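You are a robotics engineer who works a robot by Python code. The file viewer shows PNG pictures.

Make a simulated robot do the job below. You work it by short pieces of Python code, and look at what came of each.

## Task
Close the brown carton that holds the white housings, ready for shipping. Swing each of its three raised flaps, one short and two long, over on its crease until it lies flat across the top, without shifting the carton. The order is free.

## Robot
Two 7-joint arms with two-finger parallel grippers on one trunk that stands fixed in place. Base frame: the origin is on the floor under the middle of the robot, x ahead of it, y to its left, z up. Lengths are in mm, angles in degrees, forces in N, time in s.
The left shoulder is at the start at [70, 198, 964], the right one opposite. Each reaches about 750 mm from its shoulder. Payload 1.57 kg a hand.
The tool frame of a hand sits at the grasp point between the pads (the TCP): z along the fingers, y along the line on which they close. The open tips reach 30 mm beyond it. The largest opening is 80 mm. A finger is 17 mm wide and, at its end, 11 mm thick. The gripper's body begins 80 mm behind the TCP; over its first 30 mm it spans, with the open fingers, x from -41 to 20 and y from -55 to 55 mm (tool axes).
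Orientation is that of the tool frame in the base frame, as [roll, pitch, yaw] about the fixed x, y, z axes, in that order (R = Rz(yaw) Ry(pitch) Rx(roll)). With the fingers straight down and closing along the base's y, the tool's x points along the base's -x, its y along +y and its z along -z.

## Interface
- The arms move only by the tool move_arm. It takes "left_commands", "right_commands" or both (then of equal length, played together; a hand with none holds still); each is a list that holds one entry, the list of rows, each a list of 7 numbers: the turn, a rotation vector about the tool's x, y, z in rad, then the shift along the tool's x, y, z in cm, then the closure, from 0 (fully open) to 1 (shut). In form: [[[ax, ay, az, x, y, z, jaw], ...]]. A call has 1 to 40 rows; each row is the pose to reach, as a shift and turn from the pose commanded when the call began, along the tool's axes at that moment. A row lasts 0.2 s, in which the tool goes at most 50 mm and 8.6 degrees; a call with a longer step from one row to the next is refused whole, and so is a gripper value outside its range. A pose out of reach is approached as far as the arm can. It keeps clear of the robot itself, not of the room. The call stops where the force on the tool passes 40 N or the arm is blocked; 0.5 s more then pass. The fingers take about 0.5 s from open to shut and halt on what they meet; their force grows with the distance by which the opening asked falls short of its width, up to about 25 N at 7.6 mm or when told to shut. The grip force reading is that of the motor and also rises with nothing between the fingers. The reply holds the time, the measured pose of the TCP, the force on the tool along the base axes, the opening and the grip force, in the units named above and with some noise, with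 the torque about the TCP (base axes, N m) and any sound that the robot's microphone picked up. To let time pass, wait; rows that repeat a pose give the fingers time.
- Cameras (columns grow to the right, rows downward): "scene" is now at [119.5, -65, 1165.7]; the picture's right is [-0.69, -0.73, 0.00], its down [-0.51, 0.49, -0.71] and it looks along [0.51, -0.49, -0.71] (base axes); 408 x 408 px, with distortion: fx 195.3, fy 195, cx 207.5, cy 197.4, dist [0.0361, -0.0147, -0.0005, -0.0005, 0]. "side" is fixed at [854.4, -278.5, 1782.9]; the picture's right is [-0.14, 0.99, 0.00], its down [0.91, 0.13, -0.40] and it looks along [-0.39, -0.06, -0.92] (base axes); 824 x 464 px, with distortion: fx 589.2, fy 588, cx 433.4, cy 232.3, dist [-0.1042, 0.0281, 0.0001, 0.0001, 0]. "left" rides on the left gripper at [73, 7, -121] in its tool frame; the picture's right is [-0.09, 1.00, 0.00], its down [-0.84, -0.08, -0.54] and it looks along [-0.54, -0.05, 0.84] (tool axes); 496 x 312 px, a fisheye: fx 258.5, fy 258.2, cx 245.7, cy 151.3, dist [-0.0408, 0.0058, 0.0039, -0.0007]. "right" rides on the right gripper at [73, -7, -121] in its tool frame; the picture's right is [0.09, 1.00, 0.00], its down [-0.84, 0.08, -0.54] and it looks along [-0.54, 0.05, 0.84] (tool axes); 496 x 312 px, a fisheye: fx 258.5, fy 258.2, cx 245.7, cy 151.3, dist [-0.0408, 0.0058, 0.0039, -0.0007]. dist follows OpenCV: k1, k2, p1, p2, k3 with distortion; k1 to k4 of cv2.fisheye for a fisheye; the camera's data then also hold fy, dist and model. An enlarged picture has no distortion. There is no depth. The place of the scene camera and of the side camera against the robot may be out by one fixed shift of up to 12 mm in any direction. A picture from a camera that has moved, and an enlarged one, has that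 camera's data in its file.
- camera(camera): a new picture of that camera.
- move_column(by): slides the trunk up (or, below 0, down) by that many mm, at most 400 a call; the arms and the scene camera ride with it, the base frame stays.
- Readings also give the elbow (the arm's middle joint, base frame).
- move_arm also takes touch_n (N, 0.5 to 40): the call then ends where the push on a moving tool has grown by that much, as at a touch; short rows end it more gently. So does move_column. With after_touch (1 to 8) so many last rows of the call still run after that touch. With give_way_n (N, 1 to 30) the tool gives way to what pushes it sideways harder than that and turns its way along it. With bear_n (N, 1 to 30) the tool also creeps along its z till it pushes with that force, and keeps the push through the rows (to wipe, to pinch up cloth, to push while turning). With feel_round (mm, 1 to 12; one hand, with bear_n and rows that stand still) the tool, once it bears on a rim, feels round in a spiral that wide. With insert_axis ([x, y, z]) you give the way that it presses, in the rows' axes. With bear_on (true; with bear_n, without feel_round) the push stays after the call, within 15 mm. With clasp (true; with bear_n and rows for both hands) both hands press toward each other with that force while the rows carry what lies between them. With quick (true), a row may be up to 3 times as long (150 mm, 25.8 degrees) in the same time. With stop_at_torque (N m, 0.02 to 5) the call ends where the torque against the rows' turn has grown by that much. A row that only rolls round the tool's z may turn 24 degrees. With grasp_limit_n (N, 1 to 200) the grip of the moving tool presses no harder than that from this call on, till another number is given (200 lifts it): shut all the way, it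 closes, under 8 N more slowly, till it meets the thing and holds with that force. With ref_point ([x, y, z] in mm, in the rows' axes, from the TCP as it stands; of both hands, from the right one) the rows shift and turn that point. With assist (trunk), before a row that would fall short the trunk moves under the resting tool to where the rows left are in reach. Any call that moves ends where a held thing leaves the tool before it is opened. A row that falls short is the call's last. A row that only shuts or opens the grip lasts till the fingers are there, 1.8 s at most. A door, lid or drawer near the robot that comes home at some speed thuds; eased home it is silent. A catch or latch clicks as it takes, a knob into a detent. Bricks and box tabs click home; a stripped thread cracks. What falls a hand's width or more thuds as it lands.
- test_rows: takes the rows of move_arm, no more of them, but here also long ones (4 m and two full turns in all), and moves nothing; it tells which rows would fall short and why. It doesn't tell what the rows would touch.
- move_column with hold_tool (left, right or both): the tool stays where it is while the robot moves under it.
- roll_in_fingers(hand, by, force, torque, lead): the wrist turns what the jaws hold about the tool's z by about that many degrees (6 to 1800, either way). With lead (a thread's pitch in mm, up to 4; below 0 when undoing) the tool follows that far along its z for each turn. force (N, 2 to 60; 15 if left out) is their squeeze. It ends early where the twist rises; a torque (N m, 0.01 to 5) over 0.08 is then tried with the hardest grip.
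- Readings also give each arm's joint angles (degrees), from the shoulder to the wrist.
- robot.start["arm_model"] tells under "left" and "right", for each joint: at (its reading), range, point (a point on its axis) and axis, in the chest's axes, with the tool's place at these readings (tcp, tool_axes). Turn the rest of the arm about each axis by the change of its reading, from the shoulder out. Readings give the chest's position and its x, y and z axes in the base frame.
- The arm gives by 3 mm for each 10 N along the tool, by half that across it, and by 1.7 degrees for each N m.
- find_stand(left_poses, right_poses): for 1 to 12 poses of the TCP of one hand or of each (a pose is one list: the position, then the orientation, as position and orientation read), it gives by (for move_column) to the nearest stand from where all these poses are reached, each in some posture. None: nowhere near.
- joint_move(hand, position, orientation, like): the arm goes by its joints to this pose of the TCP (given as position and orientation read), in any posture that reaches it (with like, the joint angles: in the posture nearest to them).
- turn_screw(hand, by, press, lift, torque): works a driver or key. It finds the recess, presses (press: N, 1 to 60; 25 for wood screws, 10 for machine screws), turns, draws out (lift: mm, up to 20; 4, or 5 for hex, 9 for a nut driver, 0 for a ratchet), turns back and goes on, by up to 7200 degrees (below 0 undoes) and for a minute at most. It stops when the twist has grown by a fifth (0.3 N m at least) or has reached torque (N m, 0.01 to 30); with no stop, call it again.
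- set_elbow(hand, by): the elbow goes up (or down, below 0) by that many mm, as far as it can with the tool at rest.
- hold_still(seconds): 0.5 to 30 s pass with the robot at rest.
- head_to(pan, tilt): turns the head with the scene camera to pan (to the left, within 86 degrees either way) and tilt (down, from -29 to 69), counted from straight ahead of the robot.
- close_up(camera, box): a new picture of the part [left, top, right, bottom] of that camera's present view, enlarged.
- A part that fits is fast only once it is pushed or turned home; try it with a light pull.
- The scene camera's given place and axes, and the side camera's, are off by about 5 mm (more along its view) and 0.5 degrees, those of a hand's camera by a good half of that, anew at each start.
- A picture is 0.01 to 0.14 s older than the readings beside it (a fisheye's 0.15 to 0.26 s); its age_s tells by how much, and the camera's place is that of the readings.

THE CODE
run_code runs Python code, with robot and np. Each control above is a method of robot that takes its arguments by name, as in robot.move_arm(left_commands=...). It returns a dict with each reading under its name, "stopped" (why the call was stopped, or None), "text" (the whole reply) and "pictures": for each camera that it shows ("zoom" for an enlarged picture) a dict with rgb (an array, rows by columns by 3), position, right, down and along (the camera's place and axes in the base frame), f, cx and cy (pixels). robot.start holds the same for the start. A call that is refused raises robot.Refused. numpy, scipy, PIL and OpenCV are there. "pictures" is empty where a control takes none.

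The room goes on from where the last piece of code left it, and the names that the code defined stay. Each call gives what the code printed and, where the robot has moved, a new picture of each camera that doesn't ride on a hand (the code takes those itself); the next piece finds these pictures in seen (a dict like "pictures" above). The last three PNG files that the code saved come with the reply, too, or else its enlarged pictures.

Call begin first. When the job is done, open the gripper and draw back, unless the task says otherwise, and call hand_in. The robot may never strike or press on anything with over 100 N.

Request:
begin()

```text
The code runs in /workdir/runs/start0.
t: 0.0
left_position: [390.2, -13.5, 877.0]
left_orientation: [179.8, -0.1, 179.9]
left_wrist_force: [-0.7, -0.1, -0.4]
left_ft_torque: [0.01, -0.01, 0.0]
left_opening: 80.1
left_grasp_force: 0.0
left_joint angles: [87.2, 17.3, -63.3, 109.4, 96.4, -115.2, 92.9]
left_elbow: [317.3, 249.2, 961.1]
right_position: [323.5, -361.9, 878.7]
right_orientation: [-179.9, 0.0, -179.9]
right_wrist_force: [-0.1, 0.0, 0.0]
right_ft_torque: [-0.01, -0.04, 0.0]
right_opening: 80.0
right_grasp_force: 0.1
right_joint angles: [-54.6, 83.2, 85.1, 130.5, 107.6, -115.3, 37.9]
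right_elbow: [70.0, -448.3, 960.6]
trunk travel left (down, up): [-537.0, 403.0]
chest position: [2.1, -0.1, 962.5]
chest axes: [[1.0, 0.0, -0.0021], [0.0, 1.0, 0.0013], [0.0021, -0.0013, 1.0]]
head pan, tilt: [-43.4, 44.9]
at 0 s; pictures: scene, side
```

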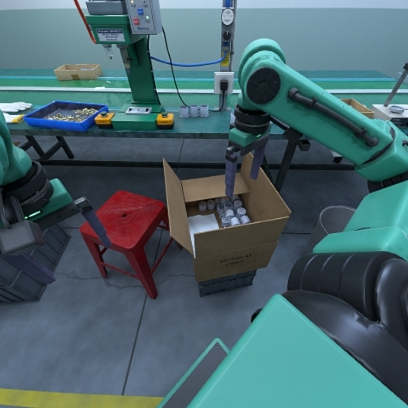

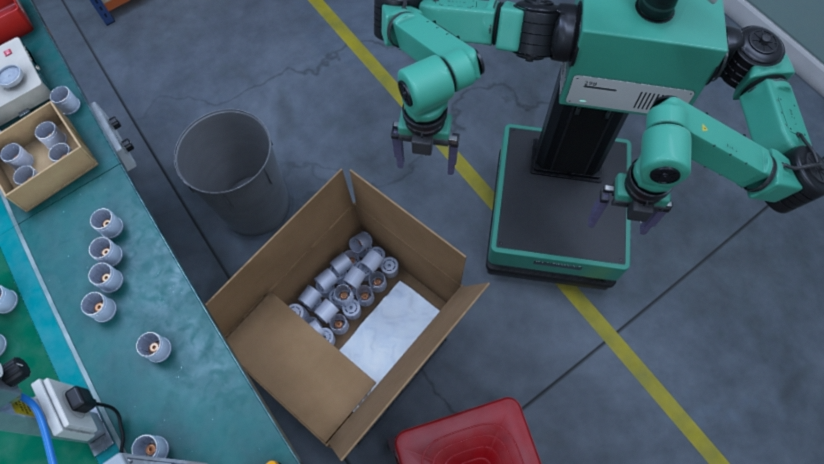

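```python
import numpy as np, cv2
from PIL import Image
print(robot.start.keys())
for k,v in robot.start['pictures'].items():
    print(k,{a:b for a,b in v.items() if a!='rgb'})
print(robot.start['arm_model'])
r1=robot.close_up(camera='side',box=[180,140,520,464])
r2=robot.close_up(camera='scene',box=[140,130,310,300])
for r in (r1,r2):
    for k,v in r['pictures'].items():
        print(k,v['rgb'].shape,{a:b for a,b in v.items() if a!='rgb'})
```

```text
dict_keys(['stopped', 'text', 't', 'left_position', 'left_orientation', 'left_wrist_force', 'left_ft_torque', 'left_opening', 'left_grasp_force', 'left_joint angles', 'left_elbow', 'right_position', 'right_orientation', 'right_wrist_force', 'right_ft_torque', 'right_opening', 'right_grasp_force', 'right_joint angles', 'right_elbow', 'trunk travel left (down, up)', 'chest position', 'chest axes', 'head pan, tilt', 'pictures', 'arm_model'])
scene {'position': array([ 119.5,  -65. , 1165.7]), 'right': array([-6.872e-01, -7.264e-01,  5.000e-04]), 'down': array([-0.5141,  0.4859, -0.7069]), 'along': array([ 0.5132, -0.486 , -0.7074]), 'f': 195.3, 'cx': 207.5, 'cy': 197.4, 'fy': 195.0, 'dist': array([ 0.0361, -0.0147, -0.0005, -0.0005,  0.    ]), 'model': 'radial', 'age_s': 0.025}
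right {'position': array([ 249.7, -367.9,  999. ]), 'right': array([-0.0922,  0.9958,  0.0016]), 'down': array([0.8375, 0.0766, 0.541 ]), 'along': array([ 0.5386,  0.0512, -0.8411]), 'f': 258.5, 'cx': 245.7, 'cy': 151.3, 'fy': 258.2, 'dist': array([-0.0408,  0.0058,  0.0039, -0.0007]), 'model': 'fisheye', 'age_s': 0.218}
left {'position': array([318.3,  -6.1, 999. ]), 'right': array([9.330e-02, 9.956e-01, 2.000e-04]), 'down': array([ 0.8376, -0.0786,  0.5407]), 'along': array([ 0.5383, -0.0502, -0.8413]), 'f': 258.5, 'cx': 245.7, 'cy': 151.3, 'fy': 258.2, 'dist': array([-0.0408,  0.0058,  0.0039, -0.0007]), 'model': 'fisheye', 'age_s': 0.196}
side {'position': array([ 854.4, -278.5, 1782.9]), 'right': array([-0.1436,  0.9896,  0.    ]), 'down': array([ 0.9078,  0.1318, -0.3983]), 'along': array([-0.3941, -0.0572, -0.9173]), 'f': 589.2, 'cx': 433.4, 'cy': 232.3, 'fy': 588.0, 'dist': array([-1.042e-01,  2.810e-02,  1.000e-04,  1.000e-04,  0.000e+00]), 'model': 'radial', 'age_s': 0.036}
{'left': {'at': [87.22, 17.35, -63.33, 109.44, 96.37, -115.2, 92.86], 'range': [[-66.0, 170.0], [-23.0, 147.0], [-147.0, 147.0], [2.0, 144.0], [-164.0, 164.0], [-115.0, 115.0], [-172.0, 172.0]], 'point': [[68.0, 134.7, 0.3], [68.0, 199.6, 0.2], [139.5, 221.9, -3.2], [314.2, 250.4, 1.2], [337.6, 167.9, 43.0], [385.9, -10.1, 126.0], [386.0, -10.2, 71.0]], 'axis': [[0.0, -1.0, 0.0013], [0.0464, 0.0013, 0.9989], [-0.9535, -0.2981, 0.0447], [0.0922, -0.4295, -0.8984], [0.0467, 0.9031, -0.427], [-0.9987, 0.0503, -0.0029], [-0.0028, 0.0015, 1.0]], 'slides': [False, False, False, False, False, False, False], 'tcp': [386.5, -10.4, -84.0], 'tool_axes': [[-1.0, 0.0003, -0.0028], [0.0003, 1.0, -0.0015], [0.0028, -0.0015, -1.0]]}, 'right': {'at': [-54.55, 83.24, 85.06, 130.51, 107.64, -115.28, 37.92], 'range':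 [[-66.0, 170.0], [-23.0, 147.0], [-147.0, 147.0], [2.0, 144.0], [-164.0, 164.0], [-115.0, 115.0], [-172.0, 172.0]], 'point': [[68.0, -132.3, 0.6], [68.0, -197.2, 0.7], [60.8, -271.6, -4.3], [67.9, -448.5, -2.0], [146.3, -420.8, 44.7], [319.6, -358.2, 127.9], [319.8, -358.4, 72.9]], 'axis': [[0.0, -1.0, 0.0013], [-0.5817, 0.001, 0.8134], [-0.0957, -0.9931, -0.0672], [-0.5099, -0.0091, 0.8602], [0.7122, 0.5565, 0.428], [0.6144, -0.789, 0.0035], [0.003, -0.0022, -1.0]], 'slides': [False, False, False, False, False, False, False], 'tcp': [320.3, -358.7, -82.1], 'tool_axes': [[-1.0, 0.0002, -0.003], [0.0002, 1.0, -0.0022], [0.003, -0.0022, -1.0]]}}
zoom (460, 824, 3) {'position': array([ 854.4, -278.5, 1782.9]), 'right': array([-0.1436,  0.9896,  0.    ]), 'down': array([ 0.9078,  0.1318, -0.3983]), 'along': array([-0.3941, -0.0572, -0.9173]), 'f': 809.1, 'cx': 531.5, 'cy': 129.7, 'age_s': 0.036}
zoom (408, 408, 3) {'position': array([ 119.5,  -65. , 1165.7]), 'right': array([-6.872e-01, -7.264e-01,  5.000e-04]), 'down': array([-0.5141,  0.4859, -0.7069]), 'along': array([ 0.5132, -0.486 , -0.7074]), 'f': 471.1, 'cx': 162.2, 'cy': 162.0, 'age_s': 0.025}
at 0 s; pictures: 002_zoom.png, 003_zoom.png
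```

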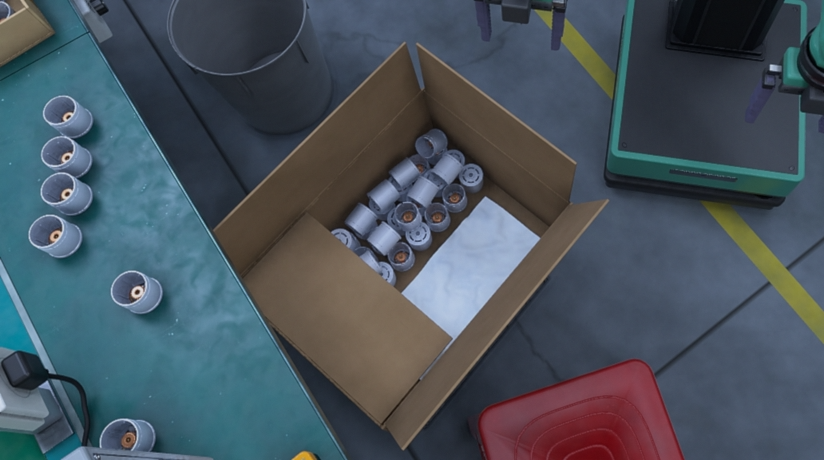

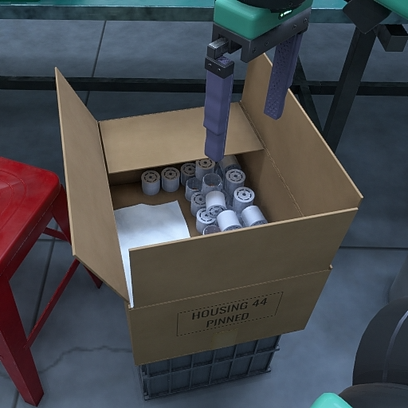

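```python
def save(p,name,scale=1):
    im=Image.fromarray(np.asarray(p['rgb']).astype(np.uint8))
    if scale!=1: im=im.resize((int(im.width*scale),int(im.height*scale)),Image.LANCZOS)
    im.save(name)
Z1=r1['pictures']['zoom'];Z2=r2['pictures']['zoom']
pr=robot.camera(camera='right')['pictures']['right']
pl=robot.camera(camera='left')['pictures']['left']
save(pr,'r.png',2);save(pl,'l.png',2);save(Z2,'z2.png',2.5)
```

```text
at 0 s; pictures: r.png, l.png, z2.png
```

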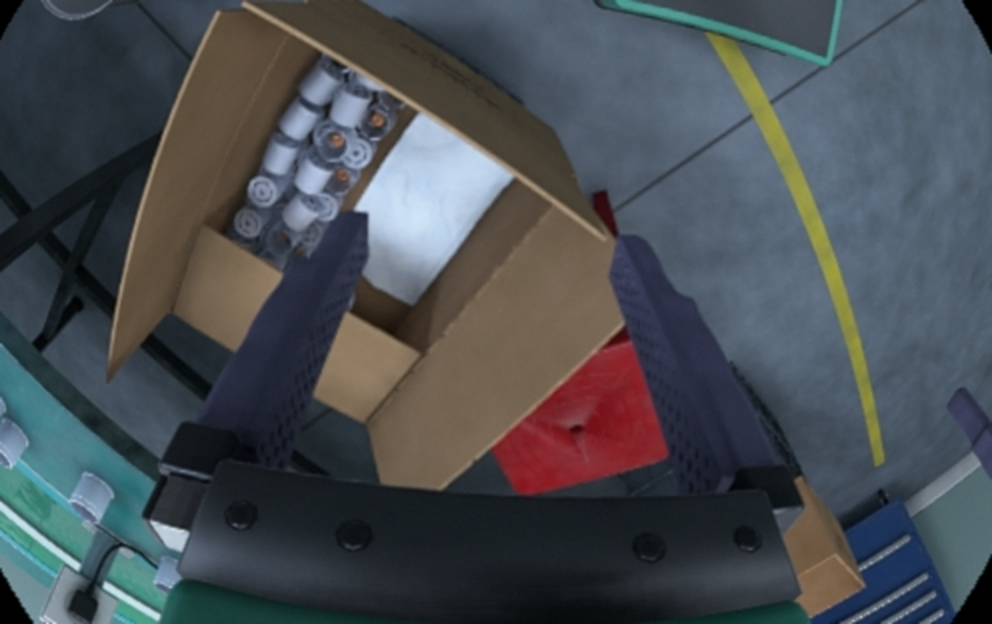

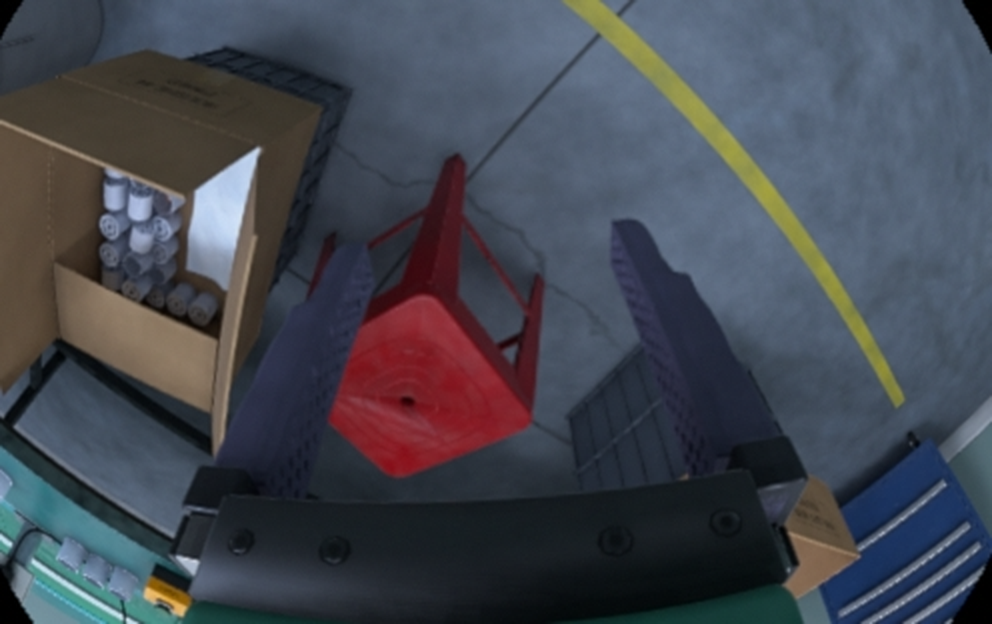

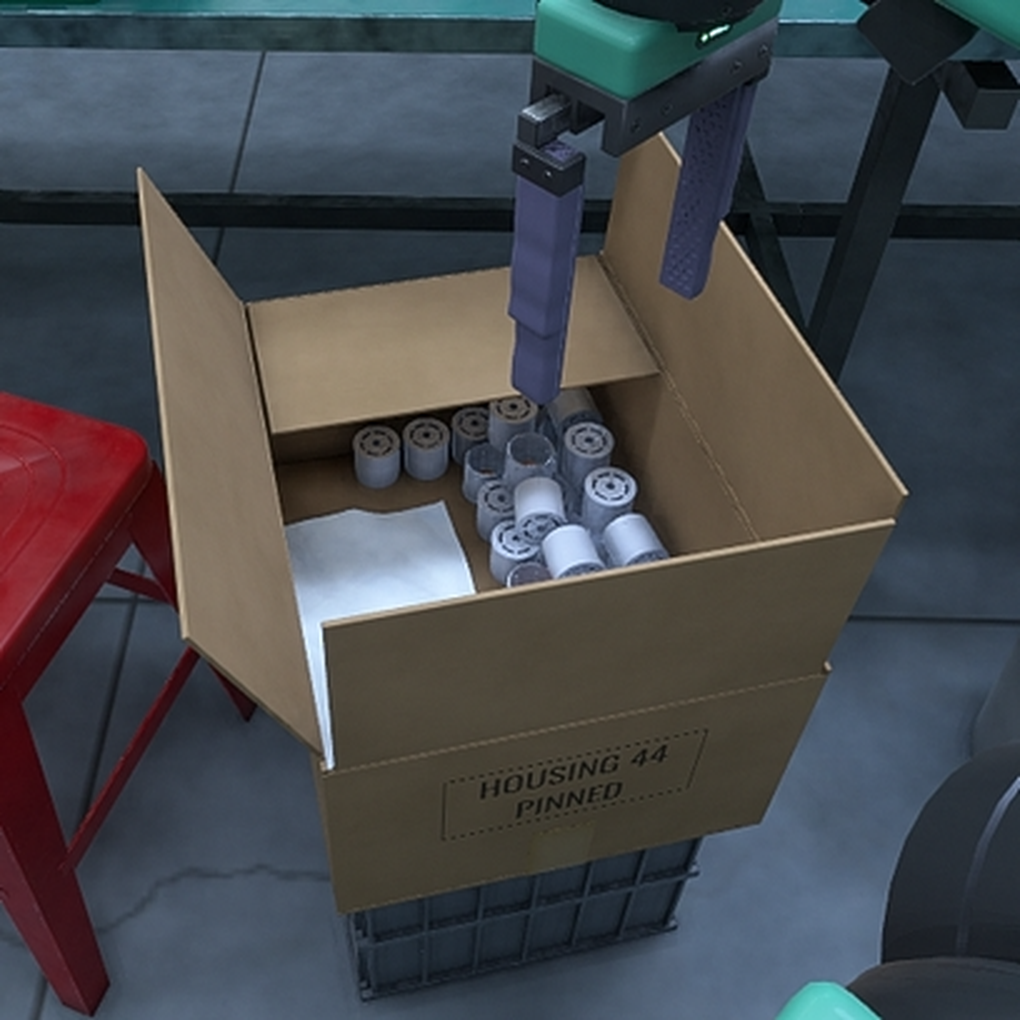

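```python
def ray(p,uv):
    u,v=uv
    f=p['f'];fy=p.get('fy',f)
    K=np.array([[f,0,p['cx']],[0,fy,p['cy']],[0,0,1.]])
    pt=np.array([[[u,v]]],float)
    if p.get('model')=='fisheye':
        x,y=cv2.fisheye.undistortPoints(pt,K,np.array(p['dist'],float))[0,0]
    elif 'dist' in p:
        x,y=cv2.undistortPoints(pt,K,np.array(p['dist'],float))[0,0]
    else:
        x,y=(u-p['cx'])/f,(v-p['cy'])/fy
    d=x*np.array(p['right'])+y*np.array(p['down'])+np.array(p['along'])
    return np.array(p['position'],float),d/np.linalg.norm(d)
def proj(p,X):
    X=np.atleast_2d(np.array(X,float))-np.array(p['position'])
    c=np.stack([X@p['right'],X@p['down'],X@p['along']],1)
    f=p['f'];fy=p.get('fy',f)
    K=np.array([[f,0,p['cx']],[0,fy,p['cy']],[0,0,1.]])
    if p.get('model')=='fisheye':
        return cv2.fisheye.projectPoints(c[:,None,:],np.zeros(3),np.zeros(3),K,np.array(p['dist'],float))[0][:,0]
    return cv2.projectPoints(c,np.zeros(3),np.zeros(3),K,np.array(p.get('dist',np.zeros(5)),float))[0][:,0]
def tri(obs):
    A=np.zeros((3,3));b=np.zeros(3);R=[]
    for p,uv in obs:
        o,d=ray(p,uv);M=np.eye(3)-np.outer(d,d);A+=M;b+=M@o;R.append((o,M))
    X=np.linalg.solve(A,b)
    return X,[round(float(np.linalg.norm(M@(X-o))),1) for o,M in R]
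def sc(uv,s): return ((uv[0]+.5)/s-.5,(uv[1]+.5)/s-.5)
S=dict(SL=(324,625),SR=(893,522),LN=(185,638),LF=(140,169),RN=(907,493),RF=(660,133),NL=(326,768),NR=(828,672),FL=(246,303),FR=(601,254),DL=(272,433),DR=(660,374))
D=dict(SR=(417,43),SL=(576,164),RN=(405,42),RF=(213,231),LN=(608,200),LF=(404,450),NR=(423,91),NL=(570,203),FL=(383,427),FR=(242,279),DL=(452,338),DR=(306,212))
Rr=dict(SR=(245,4),SL=(607,240),RN=(217,12),RF=(108,381),FR=(172,313),FL=(367,422),DL=(420,353),DR=(204,225))
Ll=dict(SL=(190,194),LN=(255,235),NL=(260,148),NR=(62,75),FR=(58,340),FL=(212,412),LF=(217,455),DR=(55,263))
P={}
for k in S:
    obs=[(Z2,sc(S[k],2.5)),(Z1,D[k])]
    if k in Rr: obs.append((pr,sc(Rr[k],2)))
    if k in Ll: obs.append((pl,sc(Ll[k],2)))
    P[k],e=tri(obs);print(k,P[k].round(1),e)
for a,b in [('NL','NR'),('FL','FR'),('NL','FL'),('NR','FR'),('SL','SR'),('LN','LF'),('RN','RF'),('SL','NL'),('SR','NR'),('LN','NL'),('LF','FL'),('RN','NR'),('RF','FR'),('DL','FL'),('DR','FR')]:
    d=P[a]-P[b];print(a,b,d.round(1),np.linalg.norm(d).round(1),np.degrees(np.arctan2(d[1],d[0])).round(1))
```

```text
SL [ 411.  -270.8  645.7] [8.3, 4.3, 7.4, 6.7]
SR [ 240.6 -551.   646.1] [6.2, 2.7, 7.5]
LN [ 460.3 -221.   636.4] [3.7, 1.8, 4.9]
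LF [ 837.3 -458.9  600.2] [32.6, 5.0, 34.0]
RN [ 244.6 -570.   652.5] [6.0, 2.1, 6.2]
RF [ 593.  -775.9  658.8] [17.4, 2.8, 16.7]
NL [ 420.3 -276.1  478.5] [3.1, 1.8, 4.4]
NR [ 244.3 -568.1  471.4] [6.9, 3.2, 5.9]
FL [ 811.2 -509.5  481.2] [10.1, 2.4, 9.6, 4.9]
FR [ 629.7 -778.7  500.2] [10.8, 2.2, 6.4, 12.3]
DL [ 665.8 -428.9  483.6] [5.0, 3.8, 7.9]
DR [ 502.  -708.9  481.3] [9.3, 4.7, 8.6, 9.9]
NL NR [175.9 292.    7.1] 341.0 58.9
FL FR [181.5 269.2 -18.9] 325.2 56.0
NL FL [-390.9  233.5   -2.7] 455.3 149.2
NR FR [-385.3  210.6  -28.8] 440.1 151.3
SL SR [170.4 280.1  -0.5] 327.9 58.7
LN LF [-376.9  237.9   36.2] 447.2 147.7
RN RF [-348.4  205.9   -6.3] 404.8 149.4
SL NL [ -9.3   5.2 167.2] 167.5 150.6
SR NR [ -3.7  17.1 174.8] 175.6 102.3
LN NL [ 40.   55.  157.9] 172.0 54.0
LF FL [ 26.1  50.6 119. ] 131.9 62.8
RN NR [  0.3  -1.9 181.1] 181.1 -82.2
RF FR [-36.7   2.8 158.6] 162.8 175.6
DL FL [-145.3   80.6    2.4] 166.2 151.0
DR FR [-127.6   69.8  -18.9] 146.7 151.3
at 0 s; pictures: none, as the robot has not moved
```

```python
from scipy.optimize import least_squares
from scipy.spatial.transform import Rotation as Rot
def model(q):
    cx,cy,yaw,L,W,H,Fs,Fl,aS,aL,aR,aD,g=q[:13]
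    u=np.array([np.cos(np.radians(yaw)),np.sin(np.radians(yaw)),0]);v=np.array([-u[1],u[0],0]);z=np.array([0,0,1.])
    c=np.array([cx,cy,H]);M={}
    M['NL']=c-u*L/2+v*W/2;M['NR']=c-u*L/2-v*W/2;M['FL']=c+u*L/2+v*W/2;M['FR']=c+u*L/2-v*W/2
    def dirn(inw,a): a=np.radians(a);return inw*np.cos(a)+z*np.sin(a)
    M['SL']=M['NL']+Fs*dirn(u,aS)-g*v;M['SR']=M['NR']+Fs*dirn(u,aS)+g*v
    M['DL']=M['FL']+Fs*dirn(-u,aD)-g*v;M['DR']=M['FR']+Fs*dirn(-u,aD)+g*v
    M['LN']=M['NL']+Fl*dirn(-v,aL);M['LF']=M['FL']+Fl*dirn(-v,aL)
    M['RN']=M['NR']+Fl*dirn(v,aR);M['RF']=M['FR']+Fl*dirn(v,aR)
    return M
def adj(p,e):
    R=Rot.from_rotvec(np.radians(e[3:6])).as_matrix();p=dict(p)
    p['position']=np.array(p['position'])+e[:3]
    for k in('right','down','along'):p[k]=R@np.array(p[k])
    return p
views=[(Z2,{k:sc(v,2.5) for k,v in S.items()},7,.5),(Z1,D,7,.5),(pr,{k:sc(v,2) for k,v in Rr.items()},3,.3),(pl,{k:sc(v,2) for k,v in Ll.items()},3,.3)]
def res(q,show=False):
    M=model(q);out=[]
    for i,(p,o,sp,sa) in enumerate(views):
        e=q[13+6*i:19+6*i];pp=adj(p,e)
        for k,uv in o.items():
            d=proj(pp,M[k])[0]-uv;out+=list(d)
            if show:print(i,k,d.round(1))
        out+=list(e[:3]/sp)+list(e[3:]/sa)
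    return np.array(out)
q0=np.r_[520,-530,-31,450,335,480,168,168,90,110,90,0,3,np.zeros(24)]
s=least_squares(res,q0,loss='soft_l1');q=s.x
res(q,True);print(q[:13].round(1));print(q[13:].reshape(-1,6).round(2))
```

```text
0 SL [-1.   0.1]
0 SR [0.4 0.8]
0 LN [-0.   0.2]
0 LF [0.4 0.7]
0 RN [1.7 1.1]
0 RF [ -8.2 -14.3]
0 NL [ 0.3 -5. ]
0 NR [-2.6 -4.9]
0 FL [-0.2  0.6]
0 FR [1.  0.8]
0 DL [ 0.1 -0.2]
0 DR [-0.1 -0.2]
1 SR [0.7 0.6]
1 SL [0.3 0.3]
1 RN [ 0.5 -0.8]
1 RF [-20.7  19.1]
1 LN [ 0.4 -0.1]
1 LF [-0.6 -3.1]
1 NR [-0.  -0.7]
1 NL [-1.6  0.6]
1 FL [ 1.5 -7. ]
1 FR [-6.4  2. ]
1 DL [0.3 0.2]
1 DR [ 1.6 -0.1]
2 SR [-0.1  0.4]
2 SL [-1.  -0.2]
2 RN [ 0.6 -0.4]
2 RF [-0.5  0.4]
2 FR [-0.3 -1.2]
2 FL [0.4 0.6]
2 DL [0.5 0.7]
2 DR [-0.2 -0. ]
3 SL [-0.7 -0. ]
3 LN [ 2.2 -1.7]
3 NL [-0.3  2.2]
3 NR [-1.4  1.8]
3 FR [ 0.2 -3.7]
3 FL [-0.2 -0.3]
3 LF [ 0.4 22.6]
3 DR [-0.1 -2.2]
[ 528.  -527.2  -31.2  443.6  330.4  491.9  155.3  162.7   94.3  114.5
   94.1   -2.     3. ]
[[ 4.43  7.35 -6.8  -0.07 -0.25  0.16]
 [ 0.3   4.33  0.49  0.19  0.01  0.12]
 [ 0.26 -1.26  0.3  -0.12 -0.34 -0.14]
 [-1.06 -0.45  0.51 -0.13  0.1  -0.04]]
at 0 s; pictures: none, as the robot has not moved
```

```python
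state=dict(robot.start)
def upd(r):
    for k,v in r.items():
        if k!='pictures': state[k]=v
    return r
def pose(h='right'):
    return np.array(state[h+'_position'],float),Rot.from_euler('xyz',state[h+'_orientation'],degrees=True).as_matrix()
def rows_for(wps,jaw,h='right',step=25,dstep=5):
    p0,R0=pose(h);rows=[];pp,Rp=p0,R0
    for p,R in wps:
        p=np.array(p,float);rv=Rot.from_matrix(Rp.T@R).as_rotvec()
        n=max(1,int(np.ceil(max(np.linalg.norm(p-pp)/step,np.degrees(np.linalg.norm(rv))/dstep))))
        for i in range(1,n+1):
            pi=pp+(p-pp)*i/n;Ri=Rp@Rot.from_rotvec(rv*i/n).as_matrix()
            rows.append([float(x) for x in np.r_[Rot.from_matrix(R0.T@Ri).as_rotvec(),R0.T@(pi-p0)/10,jaw]])
        pp,Rp=p,R
    return rows
def brief(r,h='right'):
    print('stop',r.get('stopped'),'| pos',r[h+'_position'],'ori',r[h+'_orientation'],'F',r[h+'_wrist_force'],'T',r[h+'_ft_torque'],'open',r[h+'_opening'],'\n   q',r[h+'_joint angles'],'elb',r[h+'_elbow'],'chest',r['chest position'])
def go(wps,jaw=1,h='right',step=25,dstep=5,hold=0,**kw):
    rows=rows_for(wps,jaw,h,step,dstep);rows+= [rows[-1]]*hold
    r=upd(robot.move_arm(**{h+'_commands':[rows]},**kw));brief(r,h);return r
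def test(wps,jaw=1,h='right',step=50,dstep=8):
    rows=rows_for(wps,jaw,h,step,dstep)
    r=robot.test_rows(**{h+'_commands':[rows]});print(len(rows),r['text']);return r
def toolR(zdir,back):
    z=np.array(zdir,float);z/=np.linalg.norm(z);x=np.array(back,float);x=x-z*(x@z);x/=np.linalg.norm(x)
    return np.stack([x,np.cross(z,x),z],1)
del views[0][1]['RF'],views[1][1]['RF'],views[3][1]['LF'],views[1][1]['FR']
s=least_squares(res,q,loss='soft_l1');q=s.x;print(q[:13].round(1))
U=np.array([np.cos(np.radians(q[2])),np.sin(np.radians(q[2])),0]);V=np.array([-U[1],U[0],0]);Zv=np.array([0,0,1.])
w=[([340,-420,860],toolR(-Zv,-U))]
test(w)
r=go(w,jaw=0)
print(r['text'],r['pictures'].keys())
pr2=robot.camera(camera='right')['pictures']['right'];save(pr2,'r.png',2)
```

```text
[ 5.309e+02 -5.272e+02 -3.110e+01  4.497e+02  3.314e+02  4.884e+02
  1.605e+02  1.678e+02  9.410e+01  1.134e+02  9.320e+01 -1.000e-01
  3.800e+00]
4 every row is in reach
stop None | pos [340.7, -418.9, 859.4] ori [179.8, 0.1, 148.9] F [-0.2, -0.5, 0.3] T [0.03, -0.03, 0.01] open 80.0 
   q [-55.8, 81.9, 80.3, 120.6, 98.7, -112.9, 55.7] elb [66.0, -449.3, 952.1] chest [2.0, -0.2, 962.5]
t: 1.9
left_position: [390.3, -13.7, 877.4]
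left_orientation: [179.8, -0.1, 179.9]
left_wrist_force: [0.7, -0.6, 1.2]
left_ft_torque: [0.02, 0.02, 0.0]
left_opening: 80.1
left_grasp_force: 0.1
left_joint angles: [87.3, 17.3, -63.3, 109.3, 96.4, -115.3, 92.8]
left_elbow: [317.3, 249.2, 961.1]
right_position: [340.7, -418.9, 859.4]
right_orientation: [179.8, 0.1, 148.9]
right_wrist_force: [-0.2, -0.5, 0.3]
right_ft_torque: [0.03, -0.03, 0.01]
right_opening: 80.0
right_grasp_force: 0.0
right_joint angles: [-55.8, 81.9, 80.3, 120.6, 98.7, -112.9, 55.7]
right_elbow: [66.0, -449.3, 952.1]
right joints allow a turn about the tool's z of: [110.0, -220.0]
trunk travel left (down, up): [-537.0, 403.0]
chest position: [2.0, -0.2, 962.5]
chest axes: [[1.0, 0.0, -0.002], [0.0, 1.0, 0.0013], [0.002, -0.0013, 1.0]]
head pan, tilt: [-43.4, 44.9] dict_keys([])
at 2 s; pictures: scene, side, r.png
```

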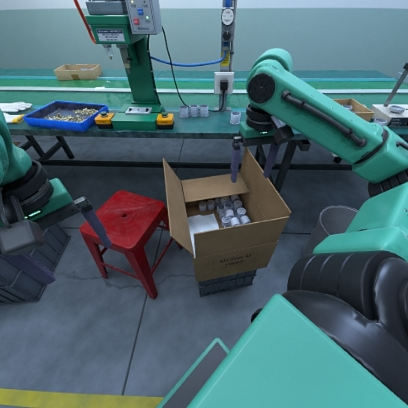

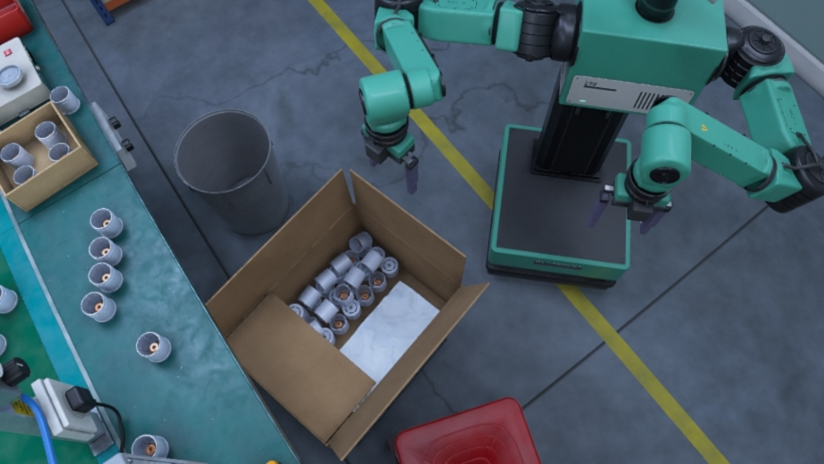

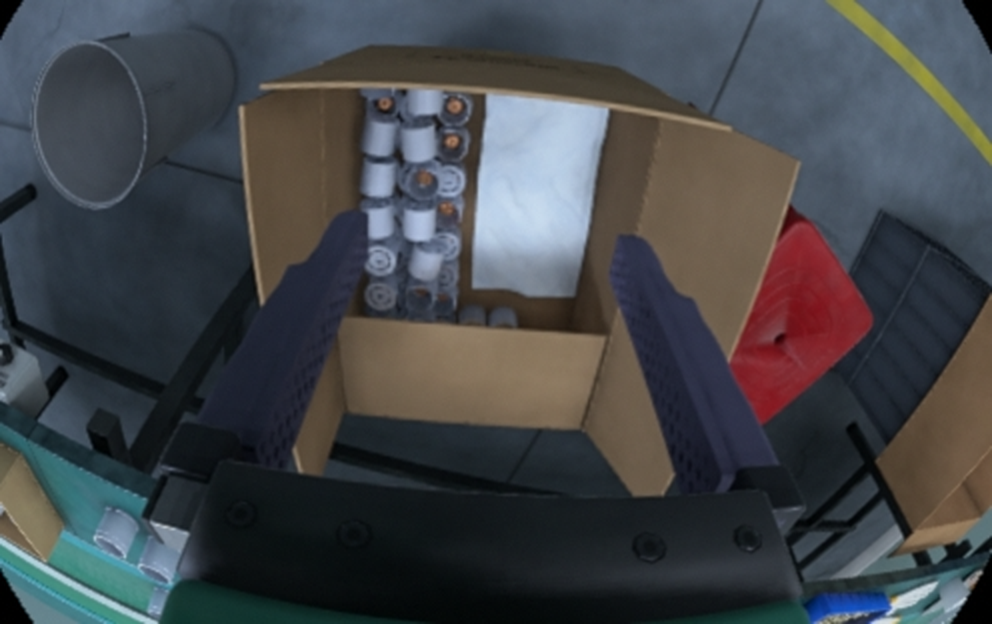

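```python
views.append((pr2,{k:sc(v,2) for k,v in dict(SR=(261,87),SL=(731,128),RN=(241,106),LN=(799,162),FR=(346,412),FL=(585,430),DL=(606,336)).items()},3,.3))
q=np.r_[q,np.zeros(6)]
s=least_squares(res,q,loss='soft_l1');q=s.x;res(q,True);print(q[:13].round(1).tolist());print(q[13:].reshape(-1,6).round(2))
M=model(q)
for k in M: print(k,M[k].round(0))
# bench edge
def plane(p,a,b):
    o,d1=ray(p,a);o,d2=ray(p,b);n=np.cross(d1,d2);return o,n/np.linalg.norm(n)
o1,n1=plane(Z2,sc((0,14),2.5),sc((1019,25),2.5))
for uv in [(95,47),(215,235),(345,458)]:
    o,d=ray(Z1,uv);t=((o1-o)@n1)/(d@n1);X=o+t*d;print('bench',X.round(0),'u,v',((X-[q[0],q[1],0])@U).round(),((X-[q[0],q[1],0])@V).round())
```

```text
0 SL [-1.   0.5]
0 SR [0.4 0.2]
0 LN [0.  0.3]
0 LF [ 0.  -0.7]
0 RN [0.8 0.5]
0 NL [ 0.4 -3. ]
0 NR [-2.5 -3.8]
0 FL [-0.5  1.2]
0 FR [0.3 0.7]
0 DL [0.4 0.2]
0 DR [-0.2 -0.4]
1 SR [0.1 0.3]
1 SL [ 0.3 -0.5]
1 RN [ 0.4 -0.6]
1 LN [ 0.6 -1. ]
1 LF [-2.5  0.8]
1 NR [-1.   0.1]
1 NL [-1.7  1.2]
1 FL [ 0.4 -3. ]
1 DL [0.3 0.4]
1 DR [0.9 0.7]
2 SR [-0.3  0. ]
2 SL [-0.7 -0.3]
2 RN [ 1.  -0.3]
2 RF [-0.4  2.2]
2 FR [-0.2 -1. ]
2 FL [0.1 0.6]
2 DL [0.5 0.6]
2 DR [-0.1 -0.1]
3 SL [-1.7  0.1]
3 LN [ 1.2 -1.3]
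3 NL [0.4 1.6]
3 NR [-1.3  1.6]
3 FR [ 0.5 -2.7]
3 FL [0.3 0.5]
3 DR [-0.6 -1.6]
4 SR [ 0.4 -0. ]
4 SL [-0.1  0.5]
4 RN [0.  0.1]
4 LN [ 0.1 -1. ]
4 FR [-0.1  0.2]
4 FL [-0.8 -0.5]
4 DL [0.3 0.7]
[529.8, -527.4, -31.1, 449.3, 331.9, 489.0, 160.5, 167.8, 94.2, 113.4, 93.2, -0.4, 4.0]
[[ 1.51  5.57 -4.2   0.17 -0.43  0.22]
 [-1.11  0.2   1.72  0.39 -0.03 -0.03]
 [-0.33 -0.45  1.11 -0.17 -0.38 -0.03]
 [-1.09 -0.57  0.03 -0.03  0.13 -0.05]
 [ 1.41  0.16 -0.74 -0.05 -0.09 -0.02]]
NL [ 423. -269.  489.]
NR [ 252. -553.  489.]
FL [ 808. -501.  489.]
FR [ 636. -786.  489.]
SL [ 411. -267.  649.]
SR [ 244. -544.  649.]
DL [ 668. -422.  488.]
DR [ 501. -699.  488.]
LN [ 458. -212.  643.]
LF [ 842. -444.  643.]
RN [ 247. -561.  657.]
RF [ 632. -793.  657.]
bench [ 370. -994.  746.] u,v 104.0 -482.0
bench [ 620. -735.  748.] u,v 184.0 -131.0
bench [ 861. -502.  744.] u,v 271.0 193.0
at 2 s; pictures: none, as the robot has not moved
```

```python
C=np.array([q[0],q[1],0.]);L,W,H=q[3],q[4],q[5]
U=np.array([np.cos(np.radians(q[2])),np.sin(np.radians(q[2])),0]);V=np.array([-U[1],U[0],0])
def B(u,v,z): return C+u*U+v*V+z*Zv
def uvz(p): p=np.array(p)-C;return np.array([p@U,p@V,p[2]]).round(1)
def tip(h='right'):
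    p,R=pose(h);return p+30*R[:,2]
def arcp(hinge,inw,a,r,R,gap=0):
    a=np.radians(a);e=inw*np.cos(a)+Zv*np.sin(a);n=-inw*np.sin(a)+Zv*np.cos(a)
    sup=8.5*abs(n@R[:,0])+11*abs(n@R[:,1])
    return hinge+r*e+n*(2.5+sup+gap)-30*R[:,2]
t=np.radians(20)
RS=toolR(U*np.sin(t)-Zv*np.cos(t),-U)
hS=B(-L/2,0,487)
pre=arcp(hS,U,94,120,RS,25)
wS=[(pre+[0,0,130],RS),(pre,RS)]+[(arcp(hS,U,a,120,RS),RS) for a in range(94,-11,-8)]
print(pre)
test(wS)
def ps(p,R): return [float(x) for x in np.r_[p,Rot.from_matrix(R).as_euler('xyz',degrees=True)]]
RR=toolR(U*.35+V*.25-Zv,-U); RL=toolR(U*.45-V*.25-Zv,-U)
hR=B(-40,-W/2,491);hL=B(-40,W/2,491)
for nm,l in dict(S=[ps(*wS[i]) for i in (1,6,-1)],R=[ps(arcp(hR,V,a,130,RR,g),RR) for a,g in((93,25),(45,0),(0,0))],L=[ps(arcp(hL,-V,a,130,RL,g),RL) for a,g in((114,25),(45,0),(0,0))]).items():
    print(nm,robot.find_stand(right_poses=l)['text'])
```

```text
[ 291.06340668 -383.34987984  632.4102007 ]
20 right hand would fall short: row 2, 3, 4, 5, 6 (row 2: joint 4 at its end (1 is at the shoulder); short by 9.0 mm and 2.0 degrees; another posture of the arm reaches the last pose; with assist the robot looks for a place from which the rows are in reach)
S by: -100.0
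R by: None
L by: -200.0
at 2 s; pictures: scene, side
```

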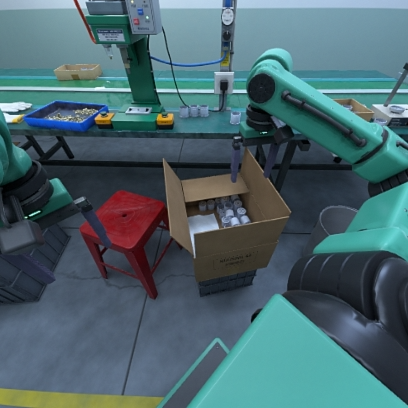

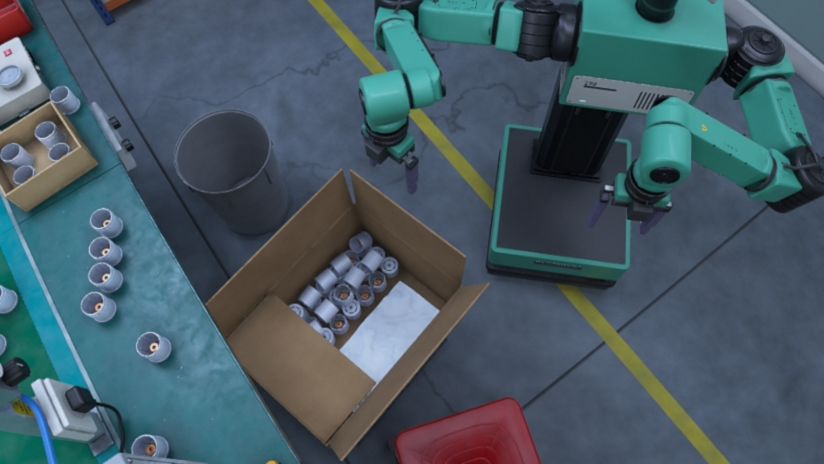

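```python
AM=robot.start['arm_model']
def fk(qd,h='right',ch=962.5,pts=False):
    m=AM[h];R=np.eye(3);t=np.zeros(3);J=[]
    for i in range(7):
        a=np.array(m['axis'][i]);a=a/np.linalg.norm(a);p=np.array(m['point'][i]);J.append(R@p+t+[2,0,ch])
        Ri=Rot.from_rotvec(a*np.radians(qd[i]-m['at'][i])).as_matrix()
        t=t+R@(p-Ri@p);R=R@Ri
    out=R@np.array(m['tcp'])+t+[2,0,ch],R@np.array(m['tool_axes']).T
    return out+(J,) if pts else out
print(fk(state['right_joint angles'])[0],pose()[0])
def ik(p,R,q0,h='right',ch=962.5,mg=4):
    rg=np.array(AM[h]['range']);lo,hi=rg[:,0]+mg,rg[:,1]-mg
    def f(x):
        pp,RR_=fk(x,h,ch);return np.r_[pp-p,300*Rot.from_matrix(R.T@RR_).as_rotvec(),.01*(x-q0)]
    s=least_squares(f,np.clip(q0,lo+.01,hi-.01),bounds=(lo,hi),max_nfev=40);return s.x,np.linalg.norm(s.fun[:6])
q0=np.array(state['right_joint angles'])
def chk(ws,ch,h='right',q0=q0):
    o=[];x=q0
    for p,R in ws:
        x,e=ik(p,R,x,h,ch);o.append(round(e))
    return o,x.round()
for ch in (962,862,762):
  for tl in (0,10,20):
    t=np.radians(tl);R=toolR(U*np.sin(t)-Zv*np.cos(t),-U)
    p=arcp(hS,U,94,120,R,25)
    print('S',ch,tl,chk([(p+[0,0,70],R),(p,R)]+[(arcp(hS,U,a,120,R),R) for a in (60,30,-10)],ch))
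for ch in (862,762,662):
  for a_,b_ in ((.3,0),(.3,.2),(.6,0),(.6,.2)):
    R=toolR(U*a_+V*b_-Zv,-U)
    p=arcp(hR,V,93,130,R,25)
    print('R',ch,a_,b_,chk([(p+[0,0,70],R),(p,R)]+[(arcp(hR,V,a,130,R),R) for a in (60,30,0)],ch))
    R=toolR(U*a_-V*b_-Zv,-U)
    p=arcp(hL,-V,114,130,R,25)
    print('L',ch,a_,b_,chk([(p+[0,0,70],R),(p,R)]+[(arcp(hL,-V,a,130,R),R) for a in (60,30,0)],ch))
```

```text
[ 339.2119979  -416.57098392  861.45073879] [ 340.7 -418.9  859.4]
S 962 0 ([0, 0, 0, 9, 78], array([-62., 124.,   4.,  94., 109., -25.,  48.]))
S 962 10 ([12, 0, 0, 0, 0], array([ 11.,  38.,  -8.,  70.,  35., -71.,  26.]))
S 962 20 ([12, 0, 0, 0, 0], array([ 14.,   6.,  30.,  74.,  -2., -69.,   1.]))
S 862 0 ([0, 0, 0, 0, 10], array([-62., 131.,   9.,  80., 131., -41.,  29.]))
S 862 10 ([22, 20, 0, 0, 0], array([  6.,  55.,  -8.,  91.,  49., -82.,  37.]))
S 862 20 ([54, 45, 0, 0, 0], array([ -2.,  36.,   9.,  99.,  27., -82.,  29.]))
S 762 0 ([46, 0, 0, 0, 0], array([-62., 105.,  46.,  88.,  98., -74.,  40.]))
S 762 10 ([24, 17, 0, 0, 0], array([-62.,  94.,  49., 102.,  81., -70.,  49.]))
S 762 20 ([27, 50, 0, 0, 0], array([-55.,  84.,  41., 113.,  65., -67.,  56.]))
R 862 0.3 0 ([0, 0, 0, 0, 0], array([-62., 118.,  17.,  80., 103., -34.,  40.]))
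L 862 0.3 0 ([16, 32, 0, 0, 2], array([-62., 137.,   7.,  82., 117., -25.,  48.]))
R 862 0.3 0.2 ([2, 4, 0, 0, 0], array([-62., 120.,  14.,  70., 139., -32.,  11.]))
L 862 0.3 0.2 ([44, 60, 0, 0, 10], array([-62., 143.,   5.,  86., 104., -31.,  63.]))
R 862 0.6 0 ([0, 0, 0, 0, 0], array([-62.,  98.,  21.,  94.,  51., -31.,  73.]))
L 862 0.6 0 ([0, 14, 0, 0, 0], array([-62., 114.,  14.,  96.,  47., -29.,  94.]))
R 862 0.6 0.2 ([0, 0, 0, 0, 0], array([-62.,  93.,  26.,  92.,  68., -25.,  56.]))
L 862 0.6 0.2 ([20, 41, 0, 0, 0], array([-62., 128.,   8.,  96.,  52., -34.,  99.]))
R 762 0.3 0 ([0, 0, 0, 0, 0], array([-62.,  99.,  49.,  88.,  84., -64.,  39.]))
L 762 0.3 0 ([14, 12, 0, 0, 0], array([-60., 109.,  43.,  91.,  86., -61.,  51.]))
R 762 0.3 0.2 ([16, 4, 0, 0, 0], array([-62.,  95.,  52.,  83.,  96., -61.,  30.]))
L 762 0.3 0.2 ([41, 41, 0, 0, 0], array([-62., 117.,  42.,  89.,  82., -67.,  56.]))
R 762 0.6 0 ([0, 0, 0, 0, 0], array([-62.,  85.,  48., 104.,  60., -56.,  52.]))
L 762 0.6 0 ([0, 0, 0, 0, 0], array([-61.,  96.,  43., 106.,  58., -56.,  66.]))
R 762 0.6 0.2 ([0, 0, 0, 0, 0], array([-62.,  81.,  52., 101.,  72., -50.,  44.]))
L 762 0.6 0.2 ([11, 15, 0, 0, 0], array([-60., 105.,  38., 105.,  56., -63.,  70.]))
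R 662 0.3 0 ([27, 5, 0, 0, 0], array([-54.,  99.,  60.,  87.,  85., -82.,  36.]))
L 662 0.3 0 ([35, 18, 0, 0, 0], array([-61., 106.,  65.,  89.,  86., -81.,  46.]))
R 662 0.3 0.2 ([44, 23, 0, 0, 0], array([-58.,  96.,  67.,  82.,  94., -79.,  30.]))
L 662 0.3 0.2 ([60, 45, 0, 0, 0], array([-62., 113.,  62.,  88.,  81., -86.,  49.]))
R 662 0.6 0 ([0, 0, 0, 0, 0], array([-56.,  85.,  62., 105.,  68., -73.,  44.]))
L 662 0.6 0 ([1, 0, 0, 0, 0], array([-62.,  94.,  64., 108.,  67., -73.,  57.]))
R 662 0.6 0.2 ([1, 0, 0, 0, 0], array([-45.,  80.,  56., 102.,  76., -71.,  39.]))
L 662 0.6 0.2 ([26, 13, 0, 0, 0], array([-61., 101.,  60., 107.,  63., -80.,  58.]))
at 2 s; pictures: none, as the robot has not moved
```

```python
t=np.radians(10);RS=toolR(U*np.sin(t)-Zv*np.cos(t),-U);R0=toolR(-Zv,-U)
pre=arcp(hS,U,94,122,RS,22);print(uvz(pre))
w1=[(B(-268,0,740),R0),(pre,RS)]
wS=w1+[(arcp(hS,U,a,122,RS),RS) for a in range(94,-11,-8)]
r=test(wS)
if 'every row' in r['text']:
    go(w1[:1],step=20)
    go(w1[1:],touch_n=5,step=15)
    print(uvz(tip()))
    save(robot.camera(camera='right')['pictures']['right'],'r.png',2)
```

```text
[-271.2   -0.   635.9]
20 every row is in reach
stop None | pos [297.8, -388.6, 742.1] ori [-179.9, -0.4, 148.9] F [0.5, -0.4, 0.5] T [-0.01, 0.0, -0.02] open 0.2 
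   q [-51.6, 63.7, 56.1, 138.3, 80.4, -103.1, 57.0] elb [9.3, -432.5, 895.9] chest [1.9, -0.1, 962.6]
stop None | pos [300.1, -388.8, 635.5] ori [180.0, 9.9, 148.7] F [1.1, -0.6, -0.3] T [-0.01, 0.01, 0.01] open 0.2 
   q [-48.2, 49.2, 27.3, 137.4, 44.3, -85.5, 52.1] elb [-27.3, -394.8, 844.1] chest [2.2, -0.4, 963.8]
[-263.1   -0.   605.9]
at 9 s; pictures: scene, side, r.png
```

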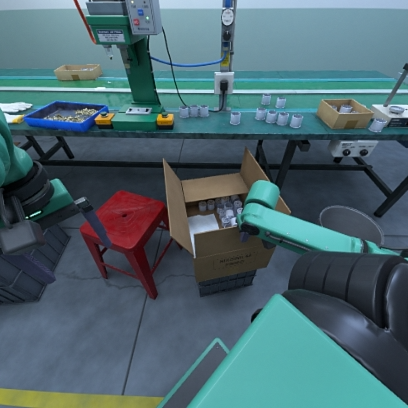

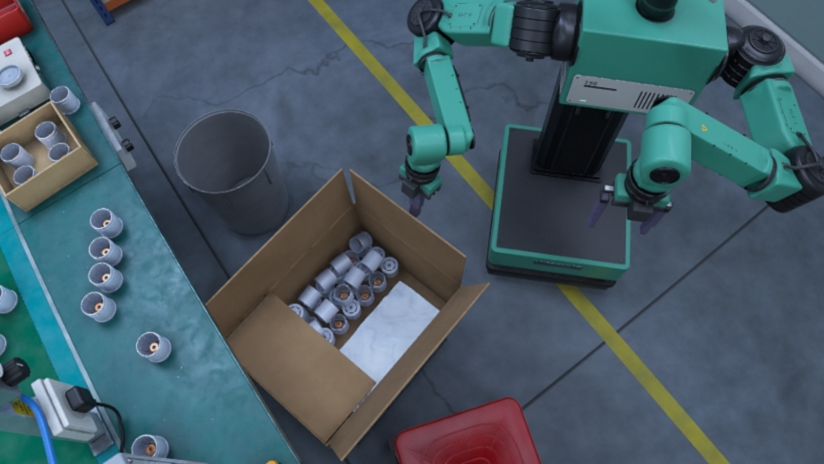

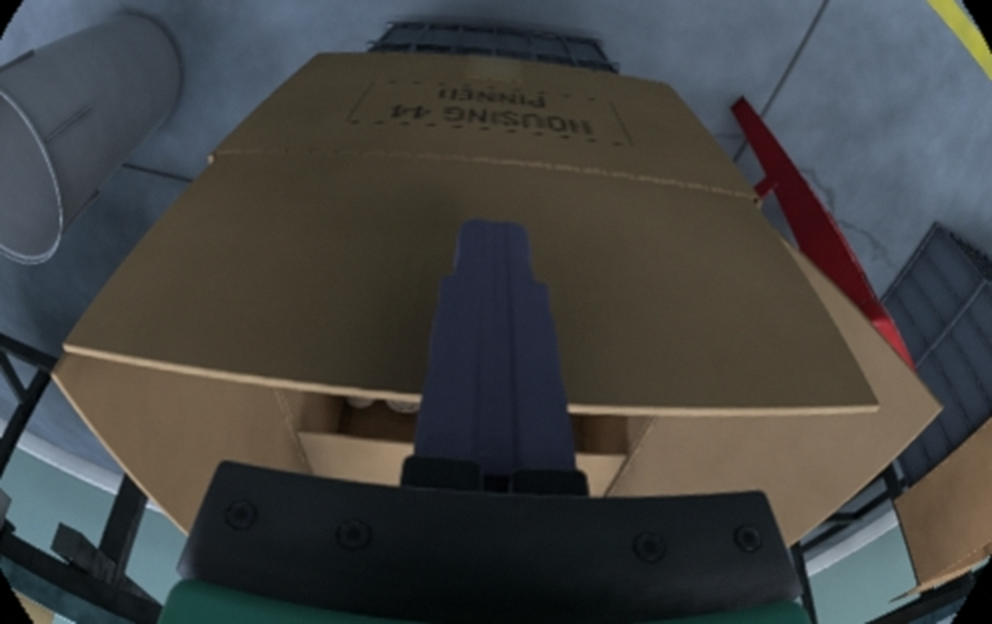

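```python
pr3=robot.camera(camera='right')['pictures']['right']
o3={k:sc(v,2) for k,v in dict(SR=(64,347),SL=(877,408),NR=(213,157),NL=(757,201),LN=(941,408),RN=(54,372)).items()}
views.append((pr3,o3,3,.3));q=np.r_[q,np.zeros(6)]
s=least_squares(res,q,loss='soft_l1');q=s.x;print(q[:13].round(1).tolist());print(q[13:].reshape(-1,6).round(2))
for k in('NL','NR'):
    X,e=tri([(adj(v[0],q[13+6*i:19+6*i]),v[1][k]) for i,v in enumerate(views) if k in v[1]]);print(k,uvz(X),e)
ref_side=robot.close_up(camera='side',box=[180,140,520,464])['pictures']['zoom']
r=go([(arcp(hS,U,a,122,RS),RS) for a in (94,88,82,76,70)],touch_n=8,step=10,hold=3)
print(uvz(tip()))
r=go([(arcp(hS,U,a,122,RS),RS) for a in (64,58,52,45)],touch_n=8,step=10,hold=3)
print(uvz(tip()))
save(robot.camera(camera='right')['pictures']['right'],'r.png',2)
```

```text
[529.9, -528.3, -31.2, 450.8, 333.5, 488.7, 162.4, 168.7, 94.0, 112.7, 92.6, 0.3, 5.2]
[[ 1.51  4.25 -4.13  0.21 -0.49  0.18]
 [-1.44 -0.53  1.5   0.37 -0.01 -0.08]
 [-0.29 -0.7   1.36 -0.2  -0.39 -0.06]
 [-1.08 -0.86  0.48 -0.04  0.12 -0.06]
 [ 1.35  0.02 -0.59 -0.08 -0.1  -0.08]
 [ 0.06  0.96 -0.77 -0.54 -0.56  0.16]]
NL [-228.5  165.7  489.7] [1.1, 0.7, 1.8, 0.9]
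NR [-227.3 -168.7  484.6] [1.9, 1.3, 1.5, 2.8]
stop None | pos [360.7, -423.3, 635.9] ori [-179.8, 10.4, 148.9] F [0.0, 0.2, 0.3] T [0.01, -0.03, -0.04] open 0.2 
   q [-33.4, 61.5, 18.8, 122.1, 52.5, -81.8, 51.6] elb [31.3, -422.6, 857.2] chest [2.3, -0.4, 963.8]
[-193.2    1.7  606.4]
stop None | pos [402.1, -451.2, 607.5] ori [180.0, 9.8, 148.8] F [-0.7, 0.1, -1.1] T [0.02, 0.01, 0.0] open 0.2 
   q [-12.6, 68.8, -3.6, 105.7, 57.7, -73.7, 49.1] elb [76.3, -430.8, 866.6] chest [2.5, -0.5, 963.3]
[-143.6   -0.7  577.9]
at 16 s; pictures: scene, side, r.png
```

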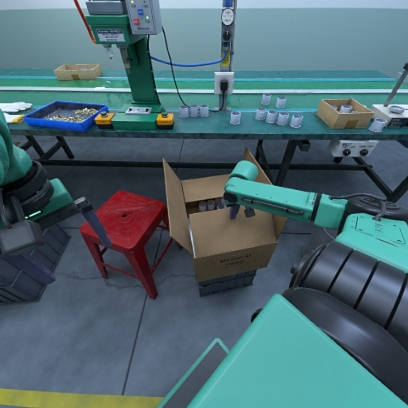

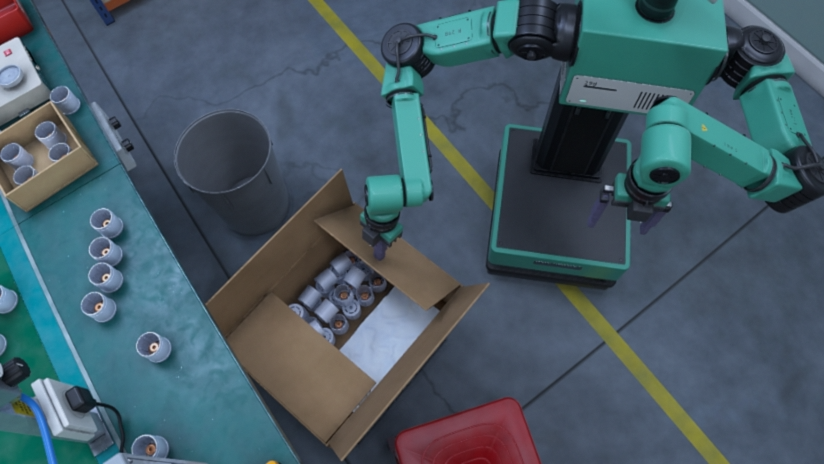

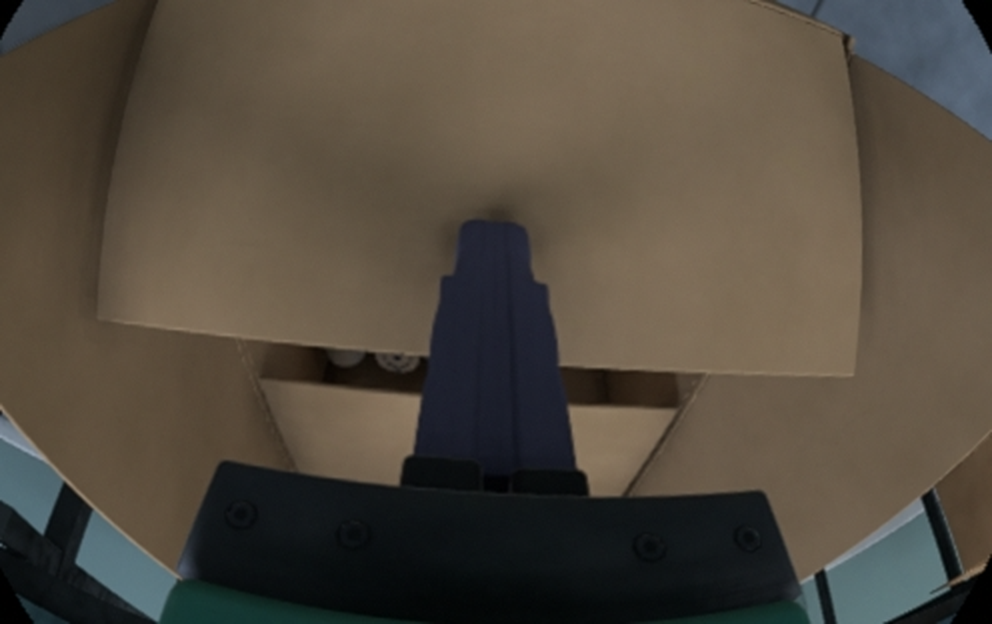

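```python
r=go([(arcp(hS,U,a,122,RS),RS) for a in (38,30,22,15,8)],touch_n=8,step=10,hold=3)
print(uvz(tip()))
r=go([(arcp(hS,U,a,122,RS),RS) for a in (4,0)],touch_n=4,step=4,hold=5)
print(uvz(tip()))
pa=robot.camera(camera='right')['pictures']['right'];save(pa,'a.png',2)
p,_=pose()
go([(p+[0,0,70],RS)],step=10,hold=5)
pb=robot.camera(camera='right')['pictures']['right'];save(pb,'b.png',2)
zs=robot.close_up(camera='side',box=[180,140,520,464])['pictures']['zoom'];save(zs,'c.png',1.5)
```

```text
stop None | pos [436.4, -470.6, 536.7] ori [180.0, 10.0, 149.3] F [-0.3, -0.2, 0.6] T [-0.03, -0.01, 0.0] open 0.2 
   q [9.5, 55.2, -22.1, 81.9, 50.1, -68.6, 38.3] elb [122.5, -398.7, 818.8] chest [2.7, -0.5, 963.3]
[-1.041e+02  4.000e-01  5.072e+02]
stop stopped in row 6 (right hand): the force on the tool changed by as much as was asked; the commanded pose now lies on the row's line, as far along as the tool got | pos [436.1, -470.9, 520.7] ori [-180.0, 10.0, 148.9] F [-0.3, -0.5, 0.1] T [0.0, -0.01, 0.0] open 0.2 
   q [11.1, 53.0, -23.6, 77.9, 49.0, -66.9, 37.3] elb [128.6, -390.0, 810.5] chest [1.9, -2.5, 964.2]
[-104.2   -0.   491.2]
stop None | pos [436.8, -471.4, 591.4] ori [-180.0, 10.0, 148.9] F [-0.1, 0.3, -0.3] T [-0.03, 0.02, -0.02] open 0.2 
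   q [7.1, 61.0, -16.3, 90.8, 54.3, -75.5, 41.0] elb [113.2, -412.9, 842.4] chest [2.0, -2.6, 964.3]
at 24 s; pictures: scene, side, a.png, b.png, c.png
```

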